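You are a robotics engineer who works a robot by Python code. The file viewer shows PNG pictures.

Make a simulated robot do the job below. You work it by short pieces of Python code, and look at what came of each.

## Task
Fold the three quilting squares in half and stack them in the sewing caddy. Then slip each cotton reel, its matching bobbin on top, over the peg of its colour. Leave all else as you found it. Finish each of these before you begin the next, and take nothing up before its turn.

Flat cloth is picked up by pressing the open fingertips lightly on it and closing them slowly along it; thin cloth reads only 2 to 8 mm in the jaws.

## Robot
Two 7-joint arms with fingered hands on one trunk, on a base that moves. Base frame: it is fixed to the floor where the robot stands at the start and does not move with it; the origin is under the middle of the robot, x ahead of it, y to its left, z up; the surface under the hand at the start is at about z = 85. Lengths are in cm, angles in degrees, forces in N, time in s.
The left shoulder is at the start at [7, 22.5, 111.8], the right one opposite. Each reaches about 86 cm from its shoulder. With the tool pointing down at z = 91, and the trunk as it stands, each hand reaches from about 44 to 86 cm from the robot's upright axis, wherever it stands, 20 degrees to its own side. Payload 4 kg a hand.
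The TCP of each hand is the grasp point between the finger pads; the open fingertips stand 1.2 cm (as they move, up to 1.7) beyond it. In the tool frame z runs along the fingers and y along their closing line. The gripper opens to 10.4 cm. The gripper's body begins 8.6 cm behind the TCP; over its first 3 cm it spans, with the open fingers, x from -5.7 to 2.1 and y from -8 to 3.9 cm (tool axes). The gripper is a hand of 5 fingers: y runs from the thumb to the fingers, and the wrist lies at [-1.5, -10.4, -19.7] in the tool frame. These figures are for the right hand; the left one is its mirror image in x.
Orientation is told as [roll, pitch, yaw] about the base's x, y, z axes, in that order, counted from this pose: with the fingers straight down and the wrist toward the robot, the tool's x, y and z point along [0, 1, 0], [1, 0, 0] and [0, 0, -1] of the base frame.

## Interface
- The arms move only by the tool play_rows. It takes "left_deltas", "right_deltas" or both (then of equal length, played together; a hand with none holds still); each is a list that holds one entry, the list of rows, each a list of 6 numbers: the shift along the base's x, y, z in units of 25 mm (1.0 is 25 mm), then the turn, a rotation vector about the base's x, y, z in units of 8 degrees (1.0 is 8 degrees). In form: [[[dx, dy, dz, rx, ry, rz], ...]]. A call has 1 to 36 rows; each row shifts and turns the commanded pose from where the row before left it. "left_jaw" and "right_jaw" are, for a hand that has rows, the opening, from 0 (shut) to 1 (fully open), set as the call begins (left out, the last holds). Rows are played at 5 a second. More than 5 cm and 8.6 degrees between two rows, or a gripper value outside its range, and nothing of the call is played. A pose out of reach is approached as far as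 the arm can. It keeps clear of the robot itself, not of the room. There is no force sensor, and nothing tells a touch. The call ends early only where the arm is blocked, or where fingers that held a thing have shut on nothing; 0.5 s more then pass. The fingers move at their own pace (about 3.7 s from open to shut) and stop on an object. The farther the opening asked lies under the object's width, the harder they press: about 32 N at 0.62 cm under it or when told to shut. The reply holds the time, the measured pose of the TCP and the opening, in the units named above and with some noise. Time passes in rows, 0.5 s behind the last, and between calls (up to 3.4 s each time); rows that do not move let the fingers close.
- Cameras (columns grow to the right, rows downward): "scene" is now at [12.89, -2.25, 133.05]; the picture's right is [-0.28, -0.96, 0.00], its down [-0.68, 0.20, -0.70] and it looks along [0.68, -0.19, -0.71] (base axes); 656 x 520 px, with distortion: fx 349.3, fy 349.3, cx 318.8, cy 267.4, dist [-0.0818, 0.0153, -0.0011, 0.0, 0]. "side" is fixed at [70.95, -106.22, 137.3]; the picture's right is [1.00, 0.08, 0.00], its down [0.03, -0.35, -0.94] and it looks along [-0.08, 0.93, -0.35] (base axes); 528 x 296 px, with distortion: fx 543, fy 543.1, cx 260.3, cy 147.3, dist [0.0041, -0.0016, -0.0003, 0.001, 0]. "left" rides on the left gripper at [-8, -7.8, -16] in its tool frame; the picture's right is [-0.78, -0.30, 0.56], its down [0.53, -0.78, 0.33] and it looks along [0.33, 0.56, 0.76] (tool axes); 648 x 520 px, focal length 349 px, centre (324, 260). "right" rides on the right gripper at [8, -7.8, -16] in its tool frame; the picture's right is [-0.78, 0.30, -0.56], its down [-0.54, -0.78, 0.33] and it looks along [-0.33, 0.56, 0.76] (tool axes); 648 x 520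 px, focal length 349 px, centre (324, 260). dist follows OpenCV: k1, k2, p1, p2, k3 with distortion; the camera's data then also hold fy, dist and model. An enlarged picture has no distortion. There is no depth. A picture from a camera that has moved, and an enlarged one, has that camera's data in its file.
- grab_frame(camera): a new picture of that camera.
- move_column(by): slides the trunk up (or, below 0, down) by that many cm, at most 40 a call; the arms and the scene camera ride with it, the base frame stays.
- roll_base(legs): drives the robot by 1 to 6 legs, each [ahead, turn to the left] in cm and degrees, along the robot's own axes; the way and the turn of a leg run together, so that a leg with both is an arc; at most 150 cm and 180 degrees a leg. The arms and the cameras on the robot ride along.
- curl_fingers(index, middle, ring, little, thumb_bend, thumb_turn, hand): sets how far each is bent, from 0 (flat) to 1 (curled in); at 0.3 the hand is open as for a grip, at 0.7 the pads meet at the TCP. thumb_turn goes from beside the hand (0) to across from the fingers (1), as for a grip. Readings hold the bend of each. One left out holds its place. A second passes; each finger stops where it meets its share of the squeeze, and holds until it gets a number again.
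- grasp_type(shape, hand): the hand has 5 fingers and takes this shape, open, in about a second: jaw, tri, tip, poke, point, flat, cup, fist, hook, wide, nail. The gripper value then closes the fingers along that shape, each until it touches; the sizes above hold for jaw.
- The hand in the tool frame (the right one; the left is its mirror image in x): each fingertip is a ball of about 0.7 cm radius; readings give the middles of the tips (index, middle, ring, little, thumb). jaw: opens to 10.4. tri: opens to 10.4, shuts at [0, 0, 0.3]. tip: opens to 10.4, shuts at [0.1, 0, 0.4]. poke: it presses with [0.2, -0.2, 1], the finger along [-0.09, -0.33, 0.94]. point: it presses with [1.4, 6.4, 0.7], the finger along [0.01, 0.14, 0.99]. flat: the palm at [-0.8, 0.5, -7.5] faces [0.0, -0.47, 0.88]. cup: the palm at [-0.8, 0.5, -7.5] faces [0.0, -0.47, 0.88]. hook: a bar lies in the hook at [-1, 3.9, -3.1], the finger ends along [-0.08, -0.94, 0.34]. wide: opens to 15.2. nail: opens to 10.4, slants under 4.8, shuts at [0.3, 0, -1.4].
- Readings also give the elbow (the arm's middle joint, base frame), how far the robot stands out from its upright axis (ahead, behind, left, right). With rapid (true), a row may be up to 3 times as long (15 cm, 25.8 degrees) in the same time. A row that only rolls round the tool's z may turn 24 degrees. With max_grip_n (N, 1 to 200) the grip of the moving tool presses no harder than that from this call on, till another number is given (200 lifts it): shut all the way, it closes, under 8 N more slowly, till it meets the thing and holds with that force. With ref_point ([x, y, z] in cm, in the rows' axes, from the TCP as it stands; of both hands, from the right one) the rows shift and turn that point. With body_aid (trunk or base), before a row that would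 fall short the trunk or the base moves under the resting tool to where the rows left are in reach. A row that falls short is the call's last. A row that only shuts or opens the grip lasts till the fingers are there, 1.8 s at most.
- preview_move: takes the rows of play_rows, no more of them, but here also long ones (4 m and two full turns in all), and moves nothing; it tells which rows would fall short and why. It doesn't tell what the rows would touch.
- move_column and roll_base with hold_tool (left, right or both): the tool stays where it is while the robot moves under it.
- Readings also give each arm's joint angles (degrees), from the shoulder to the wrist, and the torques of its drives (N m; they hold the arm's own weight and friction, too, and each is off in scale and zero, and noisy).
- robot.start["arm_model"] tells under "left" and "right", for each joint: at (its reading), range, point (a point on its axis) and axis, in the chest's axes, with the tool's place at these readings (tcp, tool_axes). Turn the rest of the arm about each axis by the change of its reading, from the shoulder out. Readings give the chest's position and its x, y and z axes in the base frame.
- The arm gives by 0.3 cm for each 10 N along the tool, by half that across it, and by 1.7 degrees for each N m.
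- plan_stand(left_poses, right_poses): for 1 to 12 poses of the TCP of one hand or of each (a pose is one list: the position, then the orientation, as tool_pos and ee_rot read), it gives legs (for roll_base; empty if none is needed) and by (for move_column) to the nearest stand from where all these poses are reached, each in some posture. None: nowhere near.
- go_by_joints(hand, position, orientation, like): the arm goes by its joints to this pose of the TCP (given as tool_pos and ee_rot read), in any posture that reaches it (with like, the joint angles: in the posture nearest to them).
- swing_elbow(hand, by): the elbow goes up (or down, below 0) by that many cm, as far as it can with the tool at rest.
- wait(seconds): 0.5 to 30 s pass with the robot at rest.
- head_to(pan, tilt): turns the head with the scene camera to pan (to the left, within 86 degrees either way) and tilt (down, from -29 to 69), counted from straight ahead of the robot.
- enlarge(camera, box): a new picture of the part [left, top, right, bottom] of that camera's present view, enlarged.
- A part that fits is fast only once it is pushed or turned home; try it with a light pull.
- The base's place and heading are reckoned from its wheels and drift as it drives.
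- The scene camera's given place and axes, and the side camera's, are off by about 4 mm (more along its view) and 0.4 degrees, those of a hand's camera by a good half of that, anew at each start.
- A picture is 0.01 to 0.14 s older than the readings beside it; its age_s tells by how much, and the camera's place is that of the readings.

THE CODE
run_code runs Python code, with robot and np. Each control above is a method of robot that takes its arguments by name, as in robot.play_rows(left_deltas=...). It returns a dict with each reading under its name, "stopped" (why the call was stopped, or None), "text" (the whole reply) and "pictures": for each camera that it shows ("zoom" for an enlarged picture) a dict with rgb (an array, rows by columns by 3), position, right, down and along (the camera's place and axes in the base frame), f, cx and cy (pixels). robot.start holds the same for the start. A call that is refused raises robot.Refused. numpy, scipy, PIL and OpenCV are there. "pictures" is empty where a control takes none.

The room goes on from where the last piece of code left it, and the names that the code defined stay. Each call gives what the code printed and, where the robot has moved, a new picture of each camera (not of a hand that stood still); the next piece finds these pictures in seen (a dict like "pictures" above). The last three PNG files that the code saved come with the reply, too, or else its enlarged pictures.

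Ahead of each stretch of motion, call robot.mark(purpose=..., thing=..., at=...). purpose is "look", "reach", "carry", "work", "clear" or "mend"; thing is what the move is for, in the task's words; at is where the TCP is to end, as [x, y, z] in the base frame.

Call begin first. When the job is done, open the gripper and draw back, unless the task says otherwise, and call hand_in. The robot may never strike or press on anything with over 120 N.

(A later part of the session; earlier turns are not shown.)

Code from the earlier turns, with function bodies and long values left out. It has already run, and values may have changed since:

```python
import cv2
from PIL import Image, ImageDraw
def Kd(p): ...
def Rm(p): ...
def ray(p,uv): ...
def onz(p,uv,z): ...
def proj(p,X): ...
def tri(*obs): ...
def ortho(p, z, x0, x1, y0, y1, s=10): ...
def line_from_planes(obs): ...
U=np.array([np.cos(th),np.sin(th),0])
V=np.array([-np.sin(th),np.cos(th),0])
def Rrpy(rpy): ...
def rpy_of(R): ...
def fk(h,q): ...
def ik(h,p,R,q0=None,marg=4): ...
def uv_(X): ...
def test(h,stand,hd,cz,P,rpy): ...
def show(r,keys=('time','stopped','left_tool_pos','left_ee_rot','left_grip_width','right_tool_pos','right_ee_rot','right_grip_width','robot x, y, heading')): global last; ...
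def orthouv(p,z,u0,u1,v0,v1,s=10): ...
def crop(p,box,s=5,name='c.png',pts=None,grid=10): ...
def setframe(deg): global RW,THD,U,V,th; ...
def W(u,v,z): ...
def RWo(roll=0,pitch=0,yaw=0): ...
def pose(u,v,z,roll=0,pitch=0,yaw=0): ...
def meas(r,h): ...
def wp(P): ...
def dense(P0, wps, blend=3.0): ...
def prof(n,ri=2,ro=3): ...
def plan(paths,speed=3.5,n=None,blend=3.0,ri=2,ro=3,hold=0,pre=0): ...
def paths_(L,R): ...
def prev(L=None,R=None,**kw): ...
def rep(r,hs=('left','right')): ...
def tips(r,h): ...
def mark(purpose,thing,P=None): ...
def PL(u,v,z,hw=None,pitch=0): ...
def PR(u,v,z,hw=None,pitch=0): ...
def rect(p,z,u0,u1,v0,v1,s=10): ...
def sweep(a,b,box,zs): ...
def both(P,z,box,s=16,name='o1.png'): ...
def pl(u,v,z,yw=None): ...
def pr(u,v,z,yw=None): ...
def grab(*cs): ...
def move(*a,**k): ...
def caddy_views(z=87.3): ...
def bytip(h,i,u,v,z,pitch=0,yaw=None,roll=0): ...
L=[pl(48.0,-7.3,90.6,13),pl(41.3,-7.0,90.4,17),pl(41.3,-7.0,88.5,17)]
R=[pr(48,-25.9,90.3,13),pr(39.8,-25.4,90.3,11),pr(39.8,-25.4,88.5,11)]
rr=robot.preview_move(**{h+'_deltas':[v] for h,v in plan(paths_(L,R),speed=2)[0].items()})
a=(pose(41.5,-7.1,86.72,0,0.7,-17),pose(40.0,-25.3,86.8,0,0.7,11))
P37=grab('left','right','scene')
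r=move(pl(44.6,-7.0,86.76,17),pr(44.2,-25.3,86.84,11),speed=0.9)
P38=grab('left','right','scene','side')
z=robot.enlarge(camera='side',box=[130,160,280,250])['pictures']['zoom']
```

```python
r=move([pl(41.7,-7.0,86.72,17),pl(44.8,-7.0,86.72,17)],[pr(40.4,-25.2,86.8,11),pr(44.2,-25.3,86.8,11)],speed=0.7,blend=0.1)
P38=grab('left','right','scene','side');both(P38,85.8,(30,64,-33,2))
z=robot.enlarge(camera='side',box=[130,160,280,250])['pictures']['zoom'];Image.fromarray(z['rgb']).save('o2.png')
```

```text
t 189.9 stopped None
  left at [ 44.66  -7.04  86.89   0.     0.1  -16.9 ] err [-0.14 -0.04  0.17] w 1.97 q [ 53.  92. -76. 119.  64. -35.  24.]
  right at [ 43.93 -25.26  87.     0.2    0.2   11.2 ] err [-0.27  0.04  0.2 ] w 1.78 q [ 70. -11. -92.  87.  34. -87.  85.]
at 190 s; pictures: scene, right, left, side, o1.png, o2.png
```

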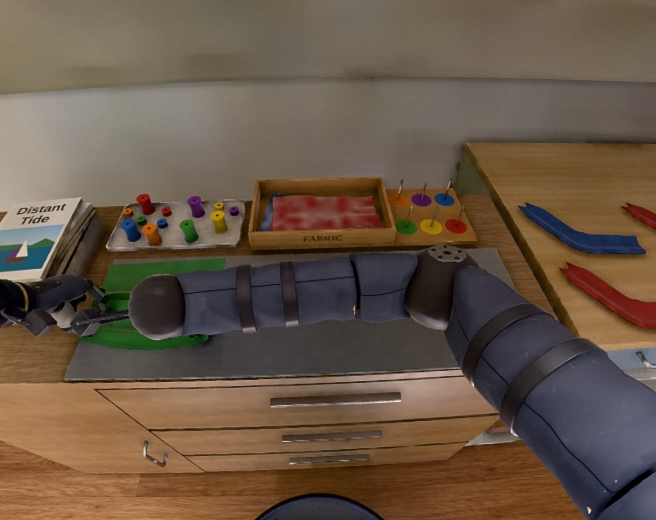

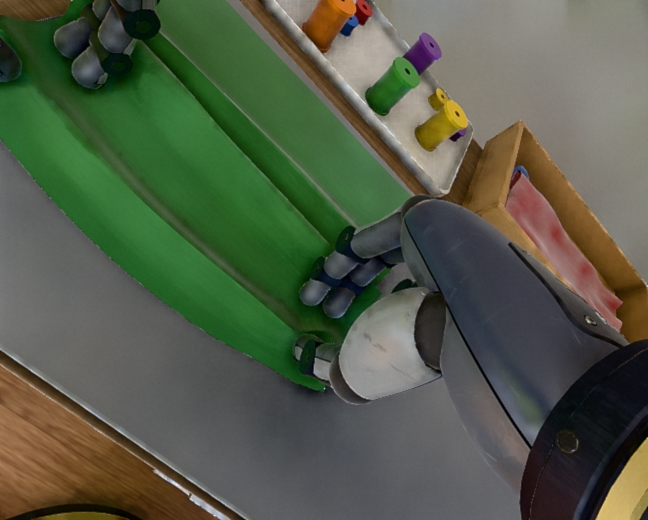

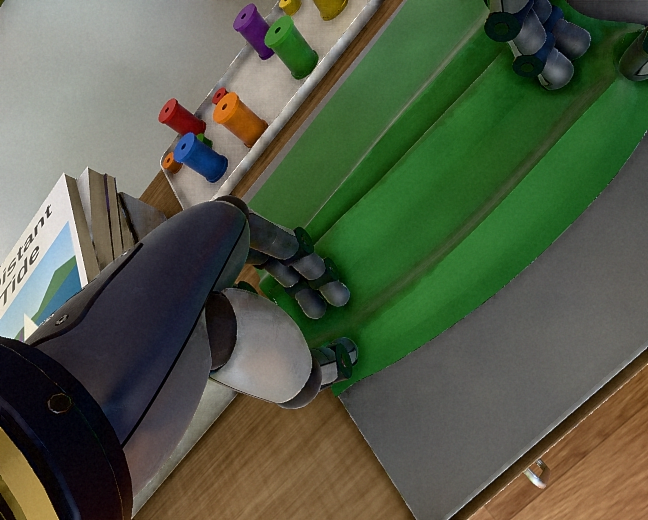

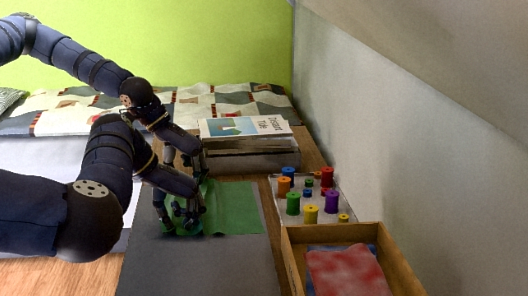

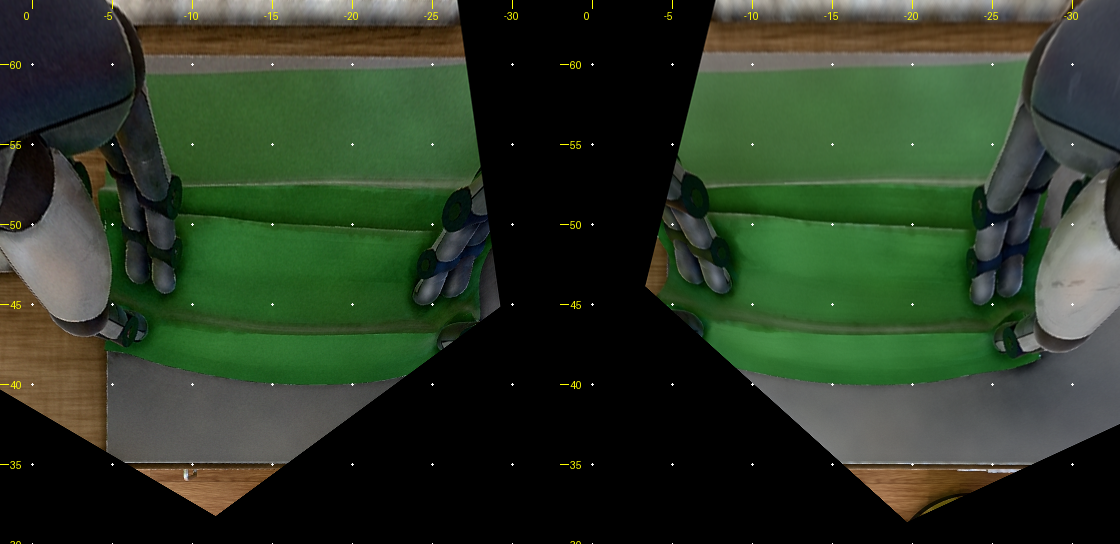

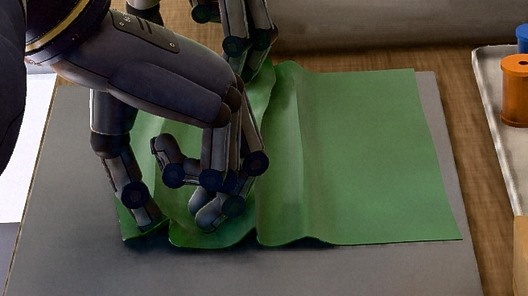

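```python
zs=robot.enlarge(camera='side',box=[155,205,245,250])['pictures']['zoom']
im=np.clip((zs['rgb']/255.)**0.6*255,0,255).astype('u1');Image.fromarray(cv2.resize(im,None,fx=2,fy=2,interpolation=cv2.INTER_CUBIC)).save('o1.png')
z=robot.enlarge(camera='left',box=[230,200,400,400])['pictures']['zoom'];Image.fromarray(np.clip((z['rgb']/255.)**0.6*255,0,255).astype('u1')).save('o2.png')
z=robot.enlarge(camera='right',box=[0,0,200,160])['pictures']['zoom'];Image.fromarray(z['rgb']).save('o3.png')
```

```text
at 190 s; pictures: o1.png, o2.png, o3.png
```

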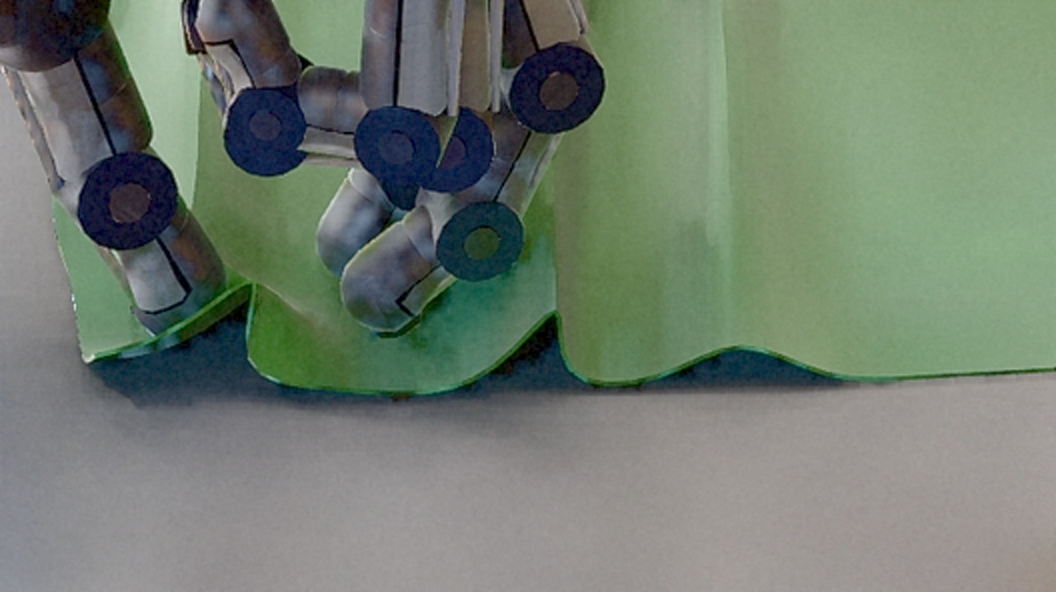

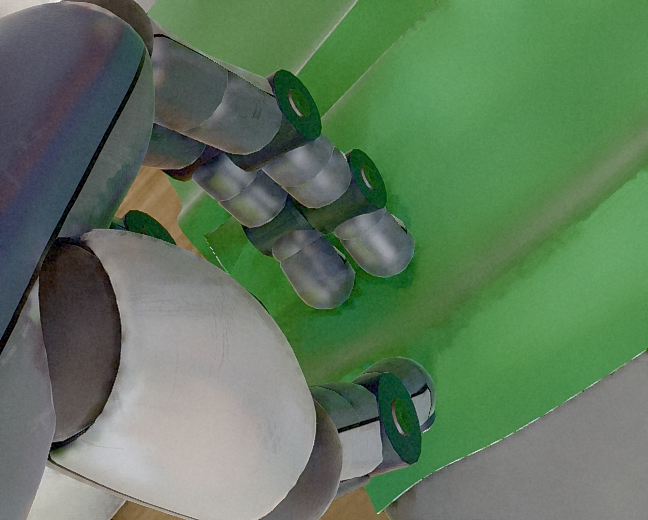

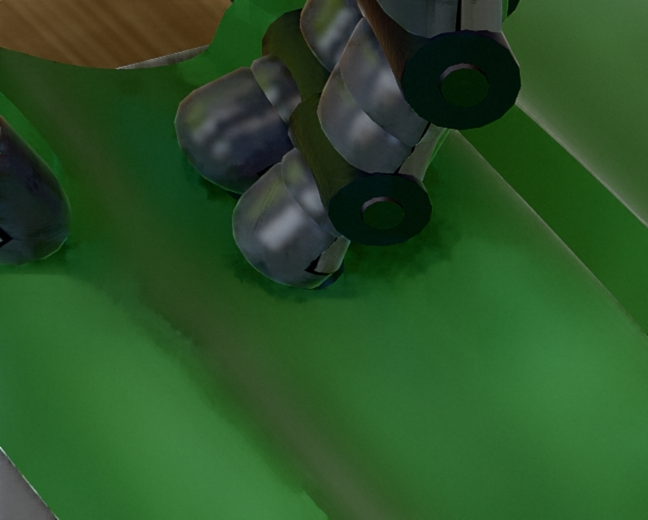

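```python
pts=[(88,362),(150,347),(200,318),(252,285),(248,350),(270,378),(340,390),(410,396),(460,386),(510,352),(556,312),(565,360),(590,383),(650,380),(700,360),(742,347),(790,360),(840,377),(900,378),(1055,369)]
def onv(p,px,v):
    o,d=ray(p,px);return o+d*(v-o@V)/(d@V)
E=[uv_(onv(zs,((a+.5)/2-.5,(b+.5)/2-.5),-27.4)) for a,b in pts]
fc=uv_(onv(P38['side'],(261.3,227.7),-27.4));E.append(fc);E=np.array(E)
s=np.r_[0,np.cumsum(np.linalg.norm(np.diff(E,axis=0),axis=1))]
for e,a in zip(E,s): print(e,round(a,2))
for n,k in [('crest2 mid',None)]: pass
def crest(px_l,px_r):
    return None
X,d,sv=line_from_planes([(P38['left'],(330,228),(490,62)),(P38['right'],(150,52),(325,238))]);print(uv_(X),uv_(d))
for v in (-7,-16,-25): print(uv_(X+d*(v-X@V)/(d@V)))
```

```text
[ 41.32 -27.4   86.8 ] 0.0
[ 42.3  -27.4   87.02] 1.01
[ 43.11 -27.4   87.49] 1.94
[ 43.96 -27.4   88.04] 2.95
[ 43.83 -27.4   86.88] 4.11
[ 44.15 -27.4   86.36] 4.72
[ 45.24 -27.4   86.08] 5.85
[ 46.34 -27.4   85.91] 6.96
[ 47.13 -27.4   86.04] 7.77
[ 47.95 -27.4   86.61] 8.76
[ 48.7  -27.4   87.29] 9.78
[ 48.81 -27.4   86.42] 10.66
[ 49.19 -27.4   85.98] 11.24
[ 50.15 -27.4   85.98] 12.19
[ 50.95 -27.4   86.3 ] 13.06
[ 51.63 -27.4   86.5 ] 13.76
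[ 52.39 -27.4   86.22] 14.57
[ 53.18 -27.4   85.86] 15.44
[ 54.14 -27.4   85.79] 16.4
[ 56.63 -27.4   85.81] 18.9
[ 59.74 -27.4   86.93] 22.2
[ 53.94 -28.58  80.77] [-0.45  0.7   0.55]
[40.09 -7.   97.65]
[ 45.87 -16.    90.61]
[ 51.64 -25.    83.57]
at 190 s; pictures: none, as the robot has not moved
```

```python
mark('reach','green quilting square',pr(48.5,-25.3,86.9,11))
r=move([pl(44.7,-7,90.6,17),pl(49.4,-7.0,90.6,13),pl(49.4,-7.0,89.8,13)],[pr(44,-25.3,90.6,11),pr(48.5,-25.4,90.6,14),pr(48.5,-25.4,89.8,14)],speed=2,blend=1.5,lj=0.34,rj=0.34)
print(tips(r,'left'),tips(r,'right'))
P39=grab('left','right','scene','side');both(P39,87.2,(34,62,-32,0),s=18)
z=robot.enlarge(camera='side',box=[150,170,270,250])['pictures']['zoom'];Image.fromarray(z['rgb']).save('o2.png')
```

```text
t 191.8 stopped None
  left at [ 49.39  -7.01  89.81  -0.1    0.2  -13.3 ] err [-0.01 -0.01  0.01] w 3.73 q [ 57.  86. -70. 113.  68. -44.  25.]
  right at [ 48.46 -25.37  89.74   0.3    0.1   14.1 ] err [-0.04  0.03 -0.06] w 3.75 q [ 73. -10. -88.  82.  38. -83.  76.]
[[51.58 -8.42 89.33]
 [52.   -6.8  89.44]
 [49.3  -4.42 95.41]
 [49.46 -3.36 95.98]
 [46.87 -6.47 89.48]] [[ 50.69 -23.91  89.34]
 [ 51.05 -25.66  89.37]
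 [ 48.38 -27.99  95.23]
 [ 48.52 -29.11  95.89]
 [ 45.95 -25.99  89.43]]
at 192 s; pictures: scene, right, left, side, o1.png, o2.png
```

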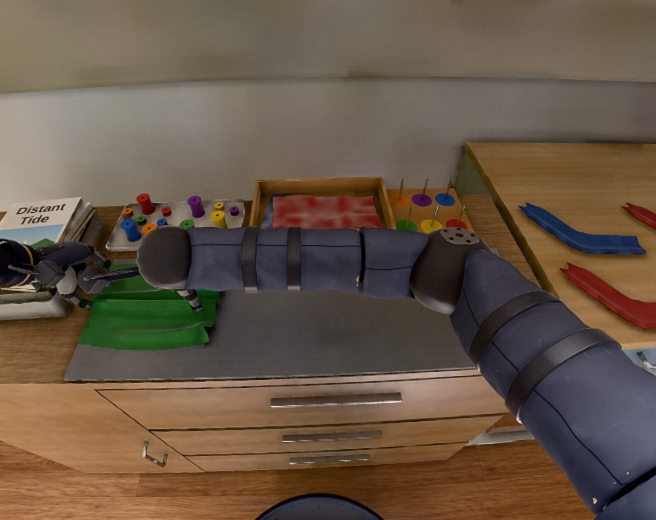

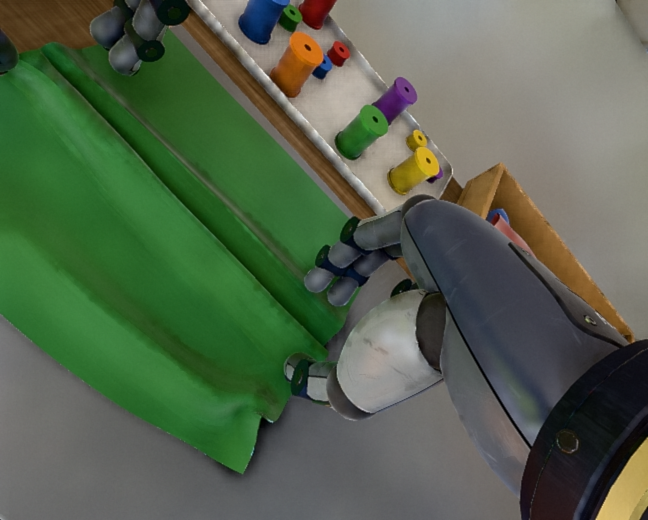

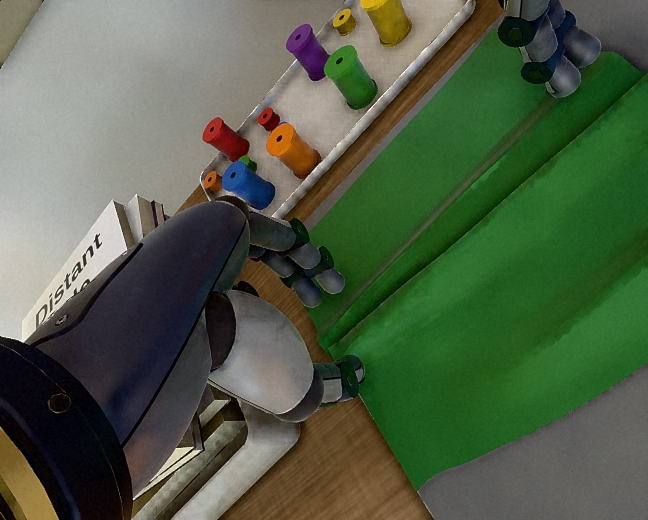

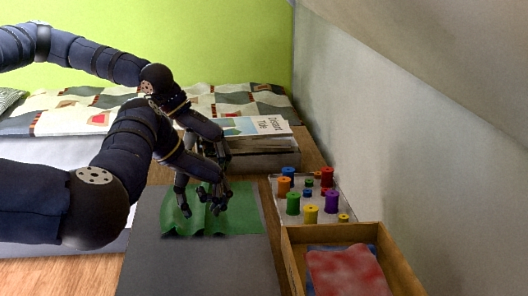

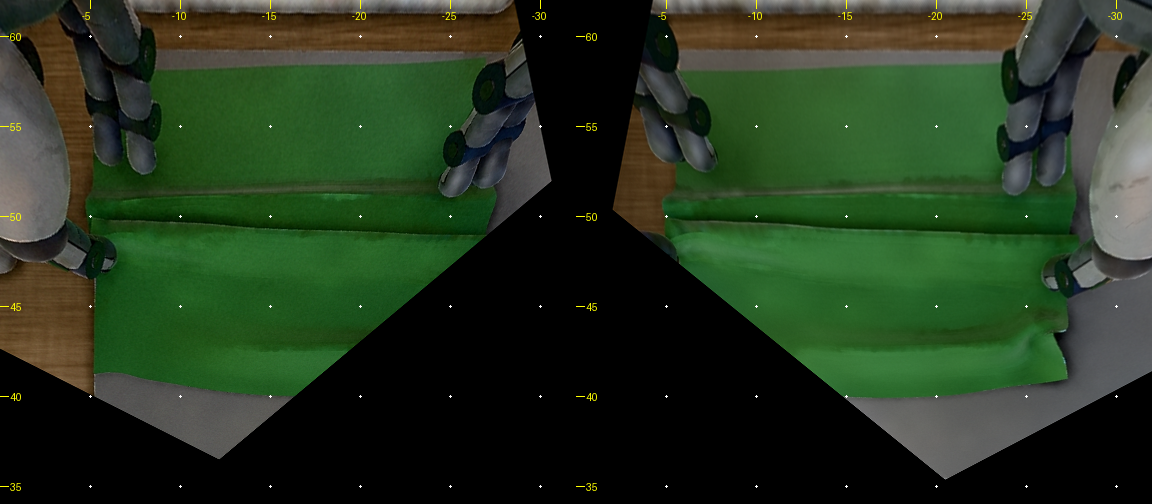

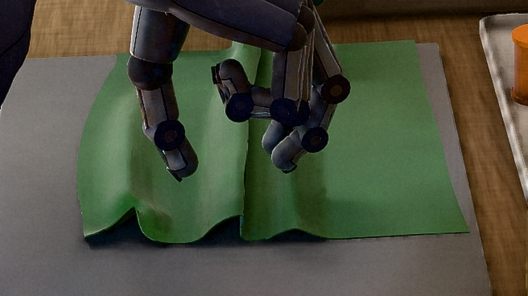

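```python
a=(pl(48.7,-7.1,86.82,13),pr(48.4,-25.3,86.92,14))
r=move([pl(48.8,-7.1,88.6,13),a[0]],[pr(48.4,-25.3,88.6,14),a[1]],n=5,ri=0,ro=3,blend=0.5)
mark('work','green quilting square',pr(48.4,-25.3,100,14))
r=move(*a,n=1,hold=7,lj=0,rj=0,grip=15)
for h in ('left','right'): print(r[h+'_fingertips'],r[h+'_bend'])
z=robot.enlarge(camera='side',box=[150,190,250,250])['pictures']['zoom'];Image.fromarray(z['rgb']).save('o1.png')
r=move(pl(48.7,-7.1,90,13),pr(48.4,-25.3,90,14),n=4,ri=2,ro=0)
for h in ('left','right'): print(r[h+'_fingertips'],r[h+'_bend'])
P40=grab('left','right','scene','side')
z=robot.enlarge(camera='side',box=[150,170,270,250])['pictures']['zoom'];Image.fromarray(z['rgb']).save('o2.png')
```

```text
t 193.2 stopped None
  left at [ 48.74  -7.05  86.89  -0.1    0.1  -13.3 ] err [0.04 0.05 0.07] w 3.73 q [ 53.  85. -72. 113.  63. -40.  27.]
  right at [ 48.37 -25.28  86.98   0.4    0.1   14.1 ] err [-0.03  0.02  0.06] w 3.7 q [ 71. -10. -90.  80.  35. -80.  77.]
t 196.9 stopped None
  left at [ 48.66  -7.21  86.92  -0.2    0.2  -13.2 ] err [-0.04 -0.11  0.1 ] w 0.0 q [ 53.  85. -72. 113.  63. -40.  28.]
  right at [ 48.39 -25.26  86.96   0.4    0.    14.1 ] err [-0.01  0.04  0.04] w 0.68 q [ 71. -10. -90.  80.  35. -80.  77.]
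[[-0.97, 0.21, 0.32], [1.01, 0.18, 0.37], [2.52, -0.43, -6.56], [3.71, -0.58, -6.94], [-0.02, -0.78, 0.31]] [0.7, 0.71, 1.0, 1.0, 0.7, 1.0]
[[0.98, 0.77, 0.27], [-0.9, 0.52, 0.21], [-2.45, -0.36, -6.53], [-3.74, -0.49, -7.05], [0.21, -0.45, 0.05]] [0.7, 0.71, 1.0, 1.0, 0.68, 1.0]
t 198.2 stopped None
  left at [ 48.71  -7.11  89.96  -0.1    0.2  -13.2 ] err [ 0.01 -0.01 -0.04] w 0.0 q [ 56.  87. -69. 115.  67. -44.  26.]
  right at [ 48.34 -25.29  89.92   0.3    0.1   14.1 ] err [-0.06  0.01 -0.08] w 0.49 q [ 74. -10. -88.  82.  38. -83.  76.]
[[-0.97, 0.21, 0.32], [1.01, 0.18, 0.37], [2.5, -0.48, -6.57], [3.71, -0.58, -6.94], [-0.02, -0.78, 0.31]] [0.7, 0.71, 1.0, 1.0, 0.7, 1.0]
[[0.92, 0.77, 0.42], [-0.9, 0.52, 0.21], [-2.45, -0.36, -6.53], [-3.74, -0.49, -7.05], [0.21, -0.45, 0.05]] [0.69, 0.71, 1.0, 1.0, 0.69, 1.0]
at 198 s; pictures: scene, right, left, side, o1.png, o2.png
```

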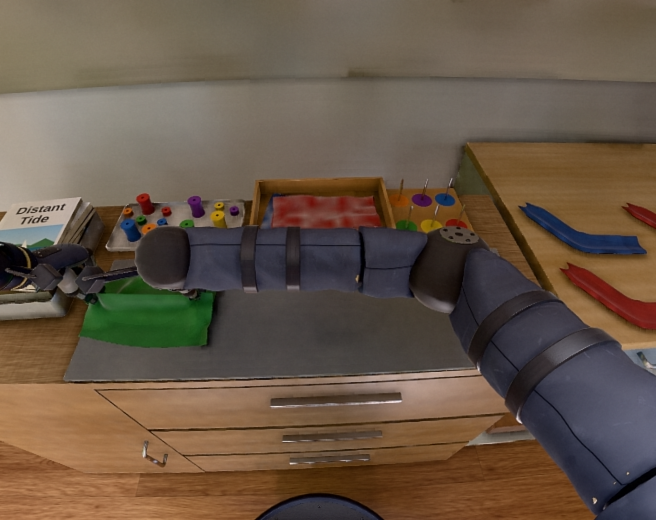

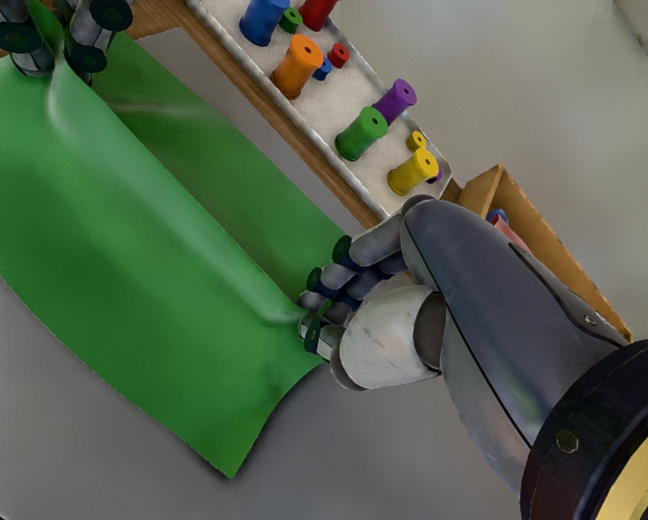

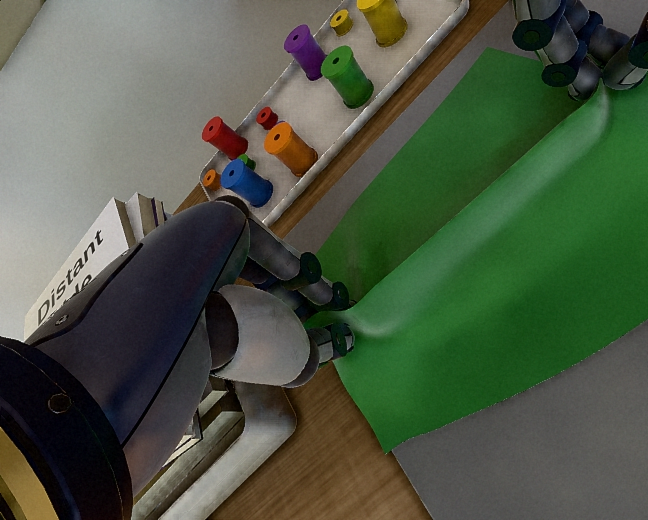

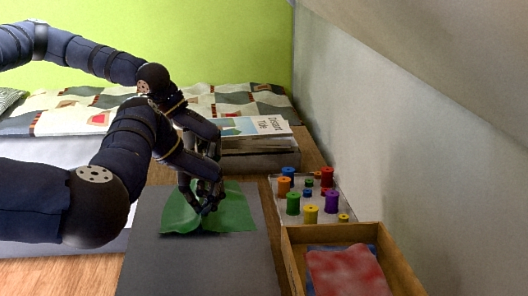

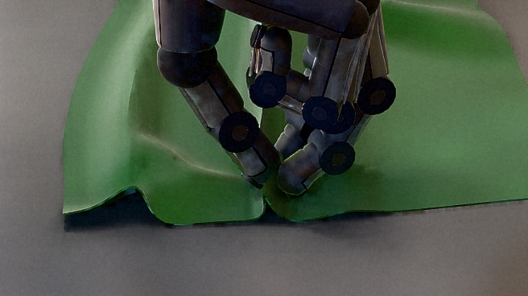

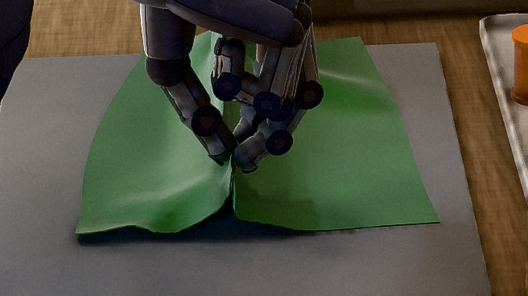

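```python
HW=9.2;YW=14
mark('carry','green quilting square',PR(55,-48.2,101.5))
path=[(48.6,-16.2,101.5),(51,-32,102),(54.5,-48.2,101.8)]
L=[PL(*p) for p in path];R=[PR(*p) for p in path]
r=move(L,R,speed=2.2,blend=4,ri=3,ro=4)
for h in ('left','right'): print(r[h+'_fingertips'],r[h+'_bend'])
P41=grab('left','right','scene','side')
zs=robot.enlarge(camera='side',box=[170,176,330,296])['pictures']['zoom'];Image.fromarray(np.clip((zs['rgb']/255.)**0.7*255,0,255).astype('u1')).save('o1.png')
zc=robot.enlarge(camera='scene',box=[230,180,430,320])['pictures']['zoom'];Image.fromarray(np.clip((zc['rgb']/255.)**0.7*255,0,255).astype('u1')).save('o2.png')
```

```text
t 203.5 stopped None
  left at [ 54.52 -39.07 101.84   0.1   -0.1  -14.  ] err [ 0.02 -0.07  0.04] w 0.0 q [ 78.  33. -69. 110.  53. -88.  58.]
  right at [ 54.4  -57.33 101.74   0.3    0.1   14.2 ] err [-0.1   0.07 -0.06] w 0.46 q [ 88.  42. -81. 110.  62. -74.  53.]
[[-0.97, 0.21, 0.32], [1.01, 0.18, 0.37], [2.5, -0.48, -6.57], [3.71, -0.58, -6.94], [-0.02, -0.78, 0.31]] [0.7, 0.71, 1.0, 1.0, 0.7, 1.0]
[[0.88, 0.83, 0.41], [-0.9, 0.52, 0.21], [-2.45, -0.36, -6.53], [-3.74, -0.49, -7.05], [0.18, -0.3, -0.05]] [0.69, 0.71, 1.0, 1.0, 0.69, 1.0]
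at 204 s; pictures: scene, right, left, side, o1.png, o2.png
```

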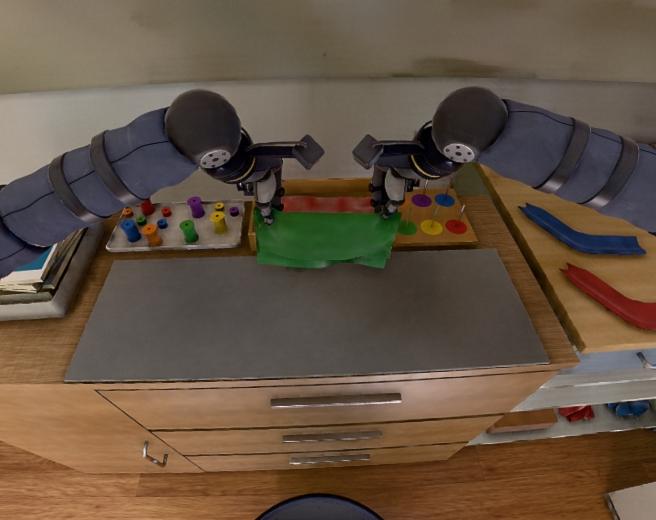

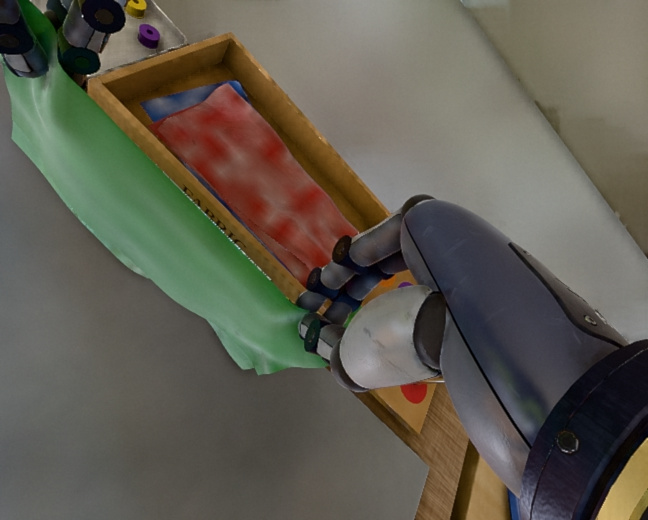

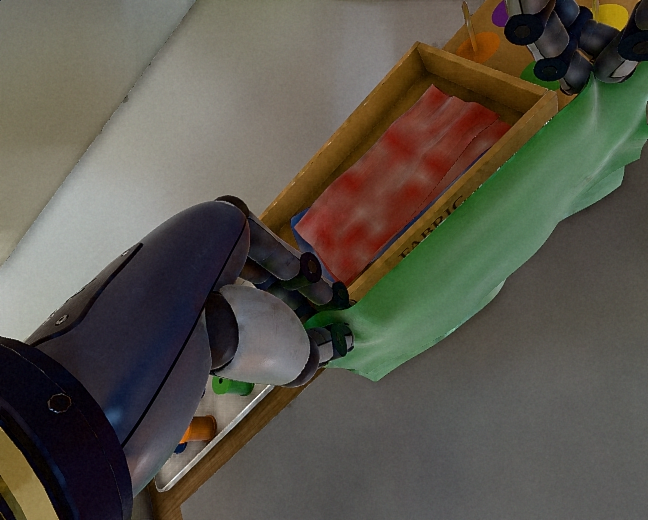

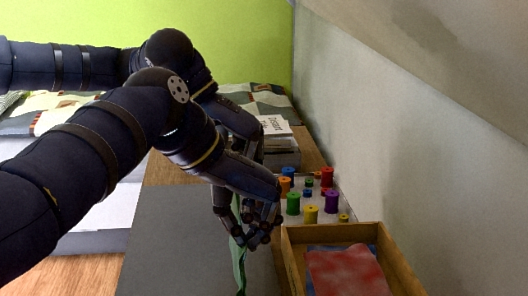

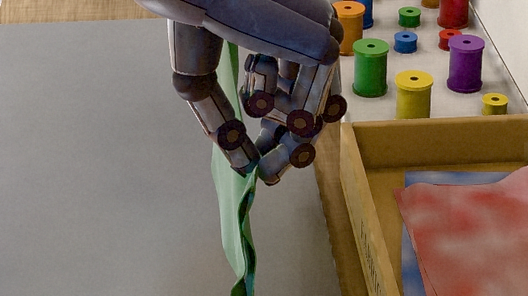

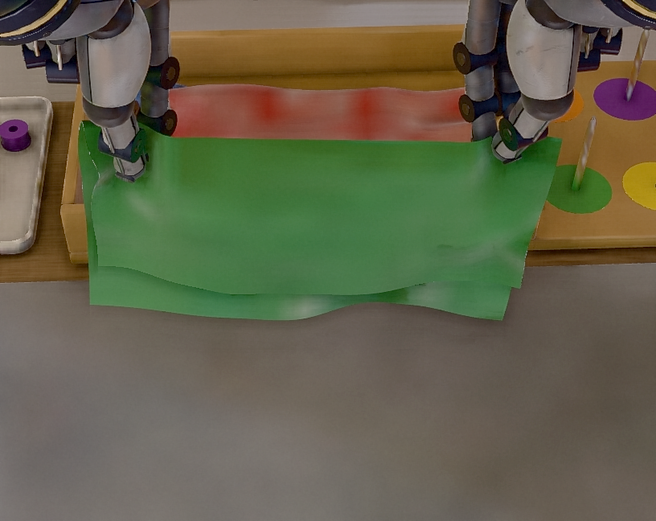

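```python
def onu(p,px,u):
    o,d=ray(p,px);return o+d*(u-o@U)/(d@U)
for n,k in [('far L',[(zc,(90,304)),(P41['left'],(376,381)),(P41['right'],(11,139))]),('far R',[(zc,(503,319)),(P41['left'],(621,185)),(P41['right'],(243,370))]),('near R',[(zc,(521,288)),(P41['left'],(641,158)),(P41['right'],(258,375))]),('near L',[(zc,(98,266)),(P41['left'],(352,370))])]:
    X,e=tri(*k);print(n,uv_(X),e,uv_(onu(zc,k[0][1],54.0)))
for px in [(300,319),(300,295),(250,294),(300,139),(80,122),(561,138)]: print(px,uv_(onu(zc,px,54.0)))
```

```text
far L [ 54.89 -35.06  89.34] [0.16, 0.12, 0.18] [ 54.   -35.32  90.15]
far R [ 54.32 -59.24  87.24] [0.05, 0.09, 0.11] [ 54.   -59.16  87.56]
near R [ 53.7  -59.65  90.73] [0.08, 0.15, 0.18] [ 54.   -59.8   90.28]
near L [ 55.81 -35.37  91.8 ] [0.57, 0.57] [ 54.   -36.17  93.27]
(300, 319) [ 54.  -47.2  88.2]
(300, 295) [ 54.   -47.19  90.32]
(250, 294) [ 54.   -44.36  90.55]
(300, 139) [ 54.   -47.12 101.88]
(80, 122) [ 54.   -36.63 103.35]
(561, 138) [ 54.   -60.05 101.44]
at 204 s; pictures: none, as the robot has not moved
```

```python
mark('carry','green quilting square',PR(75.3,-48.2,90))
path=[(59,105.8),(65.4,105.8),(65.5,101.4),(68.4,99.0),(65.9,98.9)]
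L=[PL(u,-48.2,z-1.8,9.15) for u,z in path];R=[PR(u,-48.2,z,9.15) for u,z in path]
r=move(L,R,speed=1.1,blend=1.0,ro=2)
P42=caddy_views()
zs=robot.enlarge(camera='side',box=[260,176,420,296])['pictures']['zoom'];Image.fromarray(np.clip((zs['rgb']/255.)**0.7*255,0,255).astype('u1')).save('o3.png')
```

```text
t 208.8 stopped None
  left at [ 65.9  -39.06  97.02   0.1    0.   -14.  ] err [ 0.   -0.01 -0.08] w 0.0 q [ 77.  26. -71.  82.  51. -73.  43.]
  right at [ 65.83 -57.32  98.76   0.3    0.    14.2 ] err [-0.07  0.03 -0.14] w 0.46 q [ 85.  30. -81.  81.  64. -65.  38.]
at 210 s; pictures: scene, right, left, side, o1.png, o2.png, o3.png
```

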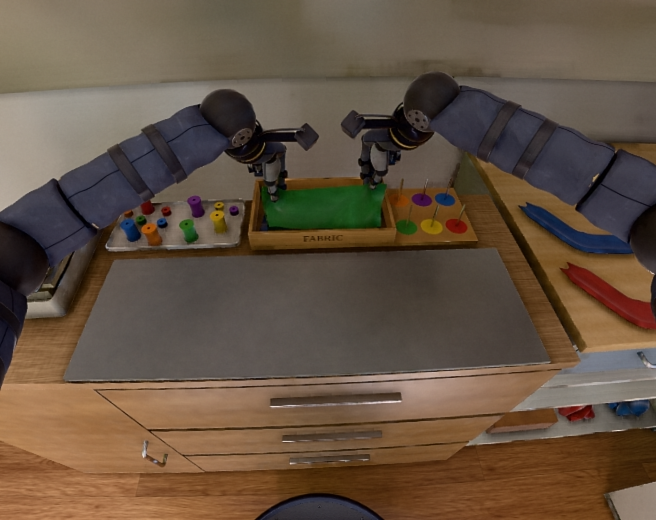

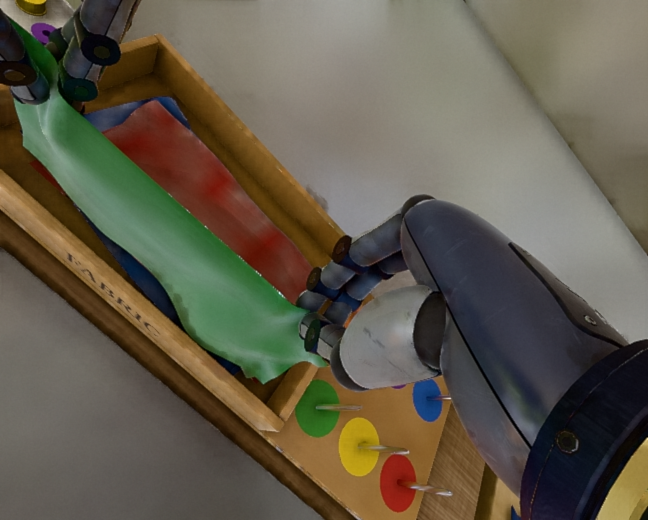

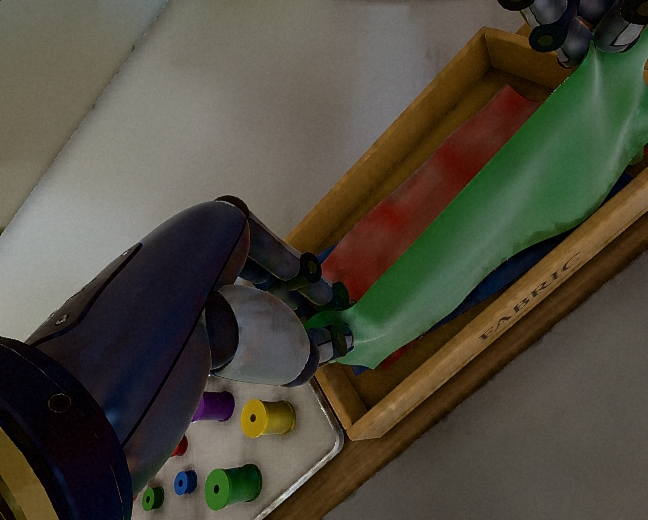

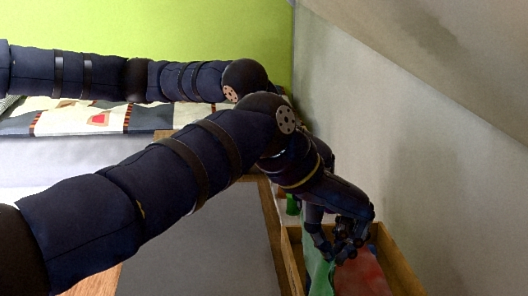

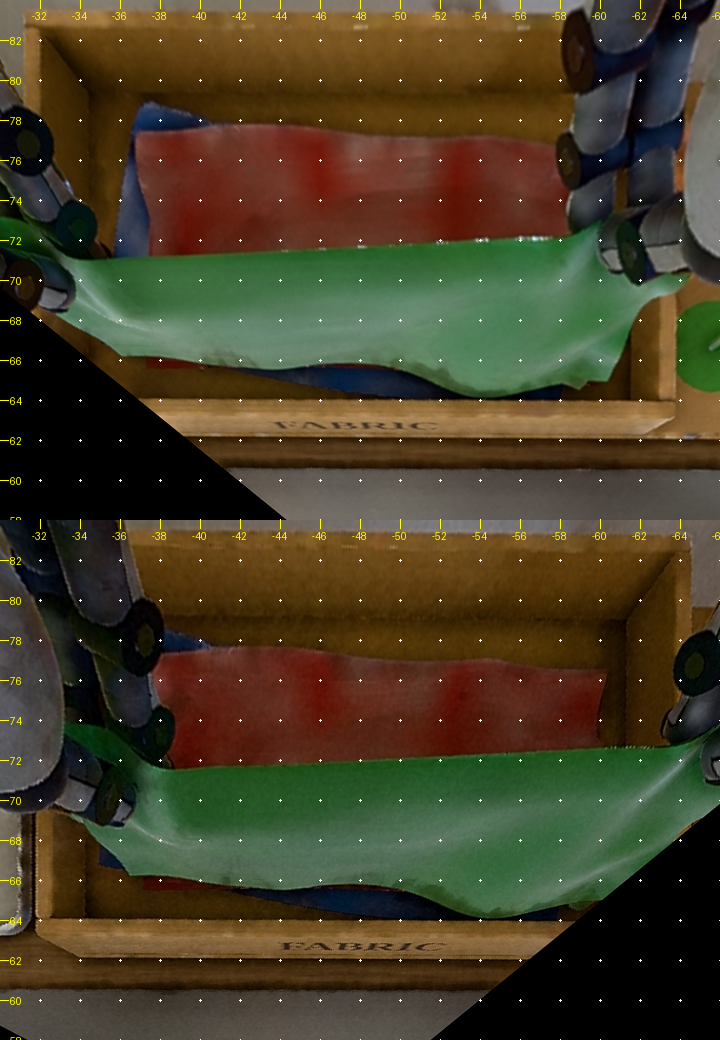

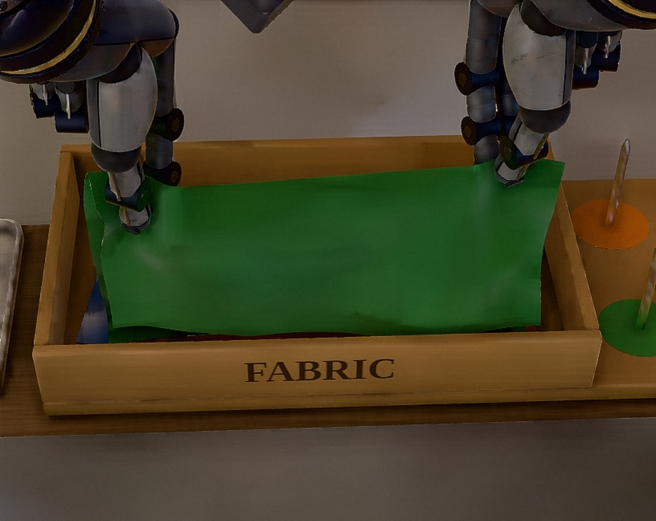

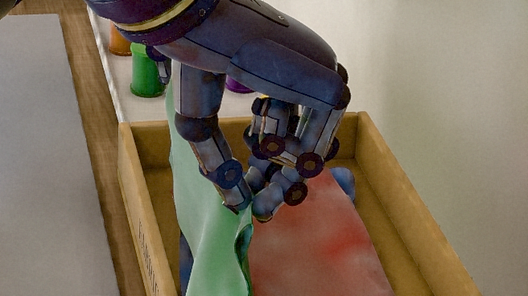

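```python
L=[PL(66.3,-48.2,95.7,9.15),PL(69.3,-48.2,93.0,9.15),PL(73.8,-48.2,89.8,9.15)];R=[PR(66.1,-48.2,97.5,9.15),PR(70,-48.2,94.0,9.15),PR(74.8,-48.2,90.0,9.15)]
r=move(L,R,speed=1.0,blend=1.0,ro=2)
P43=caddy_views()
zs=robot.enlarge(camera='side',box=[280,196,440,296])['pictures']['zoom'];Image.fromarray(np.clip((zs['rgb']/255.)**0.7*255,0,255).astype('u1')).save('o3.png')
```

```text
t 216.9 stopped None
  left at [ 73.84 -39.14  89.8    0.1    0.1  -14.1 ] err [ 0.04 -0.09  0.  ] w 0.0 q [ 74.  14. -71.  52.  52. -58.  29.]
  right at [ 74.74 -57.26  89.88   0.4    0.1   14.1 ] err [-0.06  0.09 -0.12] w 0.46 q [ 79.  13. -81.  44.  68. -51.  18.]
at 218 s; pictures: scene, right, left, side, o1.png, o2.png, o3.png
```

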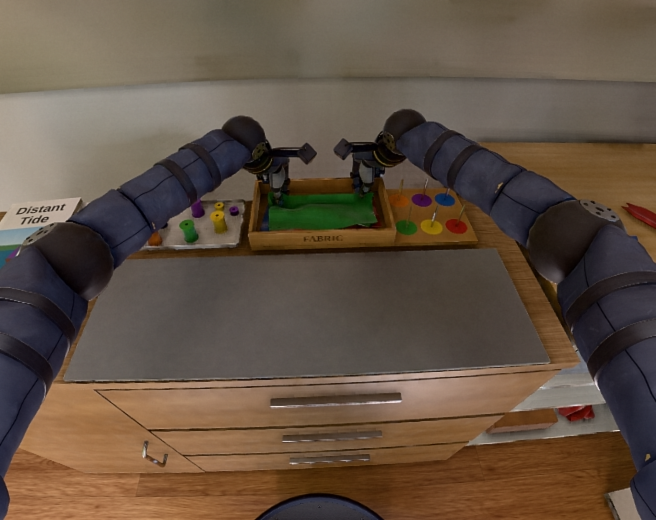

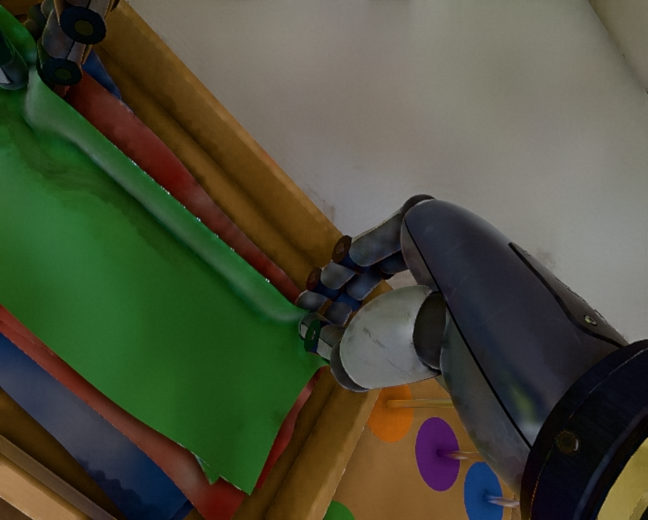

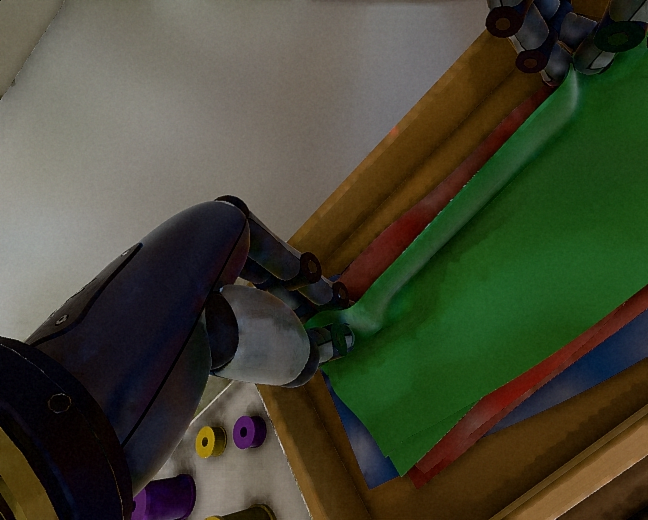

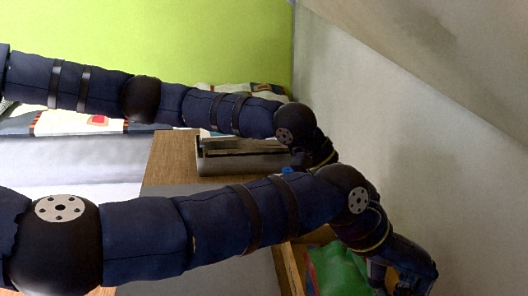

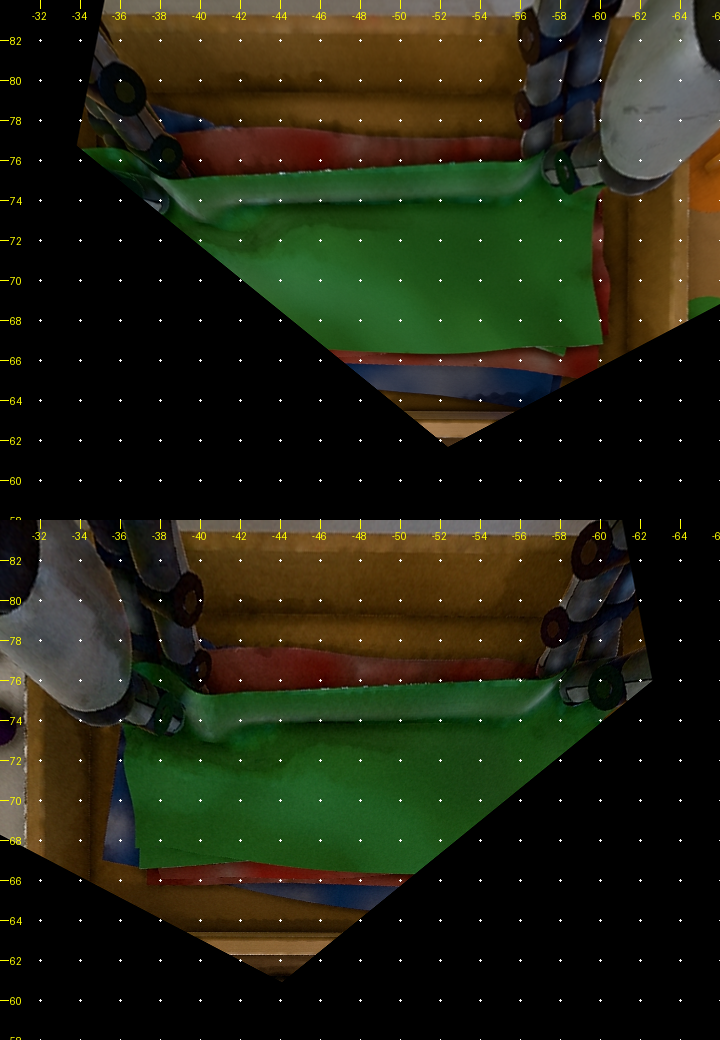

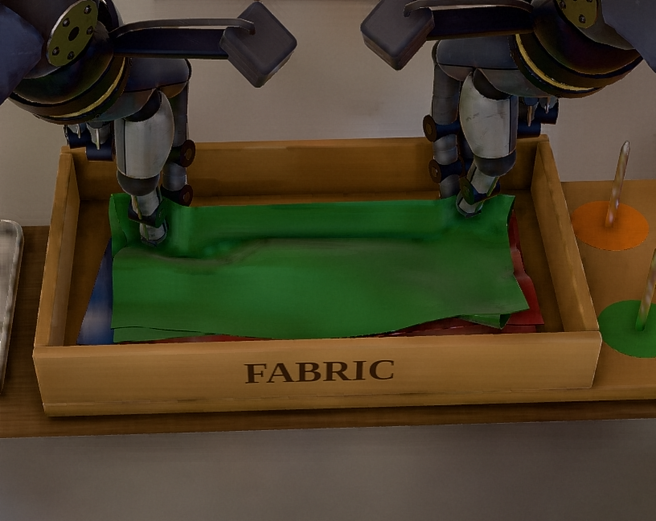

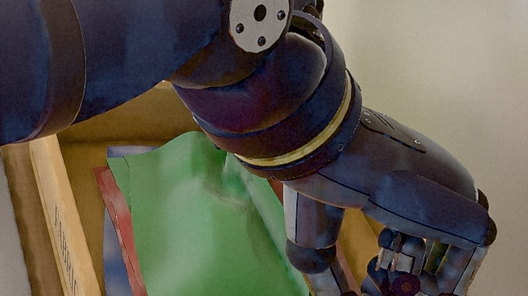

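```python
mark('clear','green quilting square',PR(72,-48.2,96))
r=move(PL(74.2,-48.2,90.0,9.15),PR(74.5,-48.2,90.2,9.15),n=5,ri=0,ro=0,lj=0.3,rj=0.27)
r=move([PL(74.6,-48.2,93,9.15),PL(70.5,-48.2,95.5,9.15)],[PR(74.7,-48.2,93,9.15),PR(70.5,-48.2,95.5,9.15)],speed=2,blend=1.5)
P44=caddy_views()
zs=robot.enlarge(camera='side',box=[280,196,440,296])['pictures']['zoom'];Image.fromarray(np.clip((zs['rgb']/255.)**0.7*255,0,255).astype('u1')).save('o3.png')
```

```text
t 220.0 stopped None
  left at [ 74.3  -39.02  90.     0.1    0.1  -14.1 ] err [0.1  0.03 0.  ] w 3.24 q [ 74.  13. -71.  51.  52. -58.  28.]
  right at [ 74.52 -57.38  90.13   0.3    0.    14.1 ] err [ 0.02 -0.03 -0.07] w 2.94 q [ 79.  14. -81.  46.  67. -51.  19.]
t 221.9 stopped None
  left at [ 70.59 -39.09  95.41   0.1    0.   -14.1 ] err [ 0.09 -0.04 -0.09] w 3.24 q [ 77.  20. -72.  67.  52. -67.  36.]
  right at [ 70.5  -57.39  95.38   0.3    0.    14.1 ] err [-0.   -0.04 -0.12] w 2.94 q [ 83.  23. -82.  65.  65. -59.  30.]
at 222 s; pictures: scene, right, left, side, o1.png, o2.png, o3.png
```

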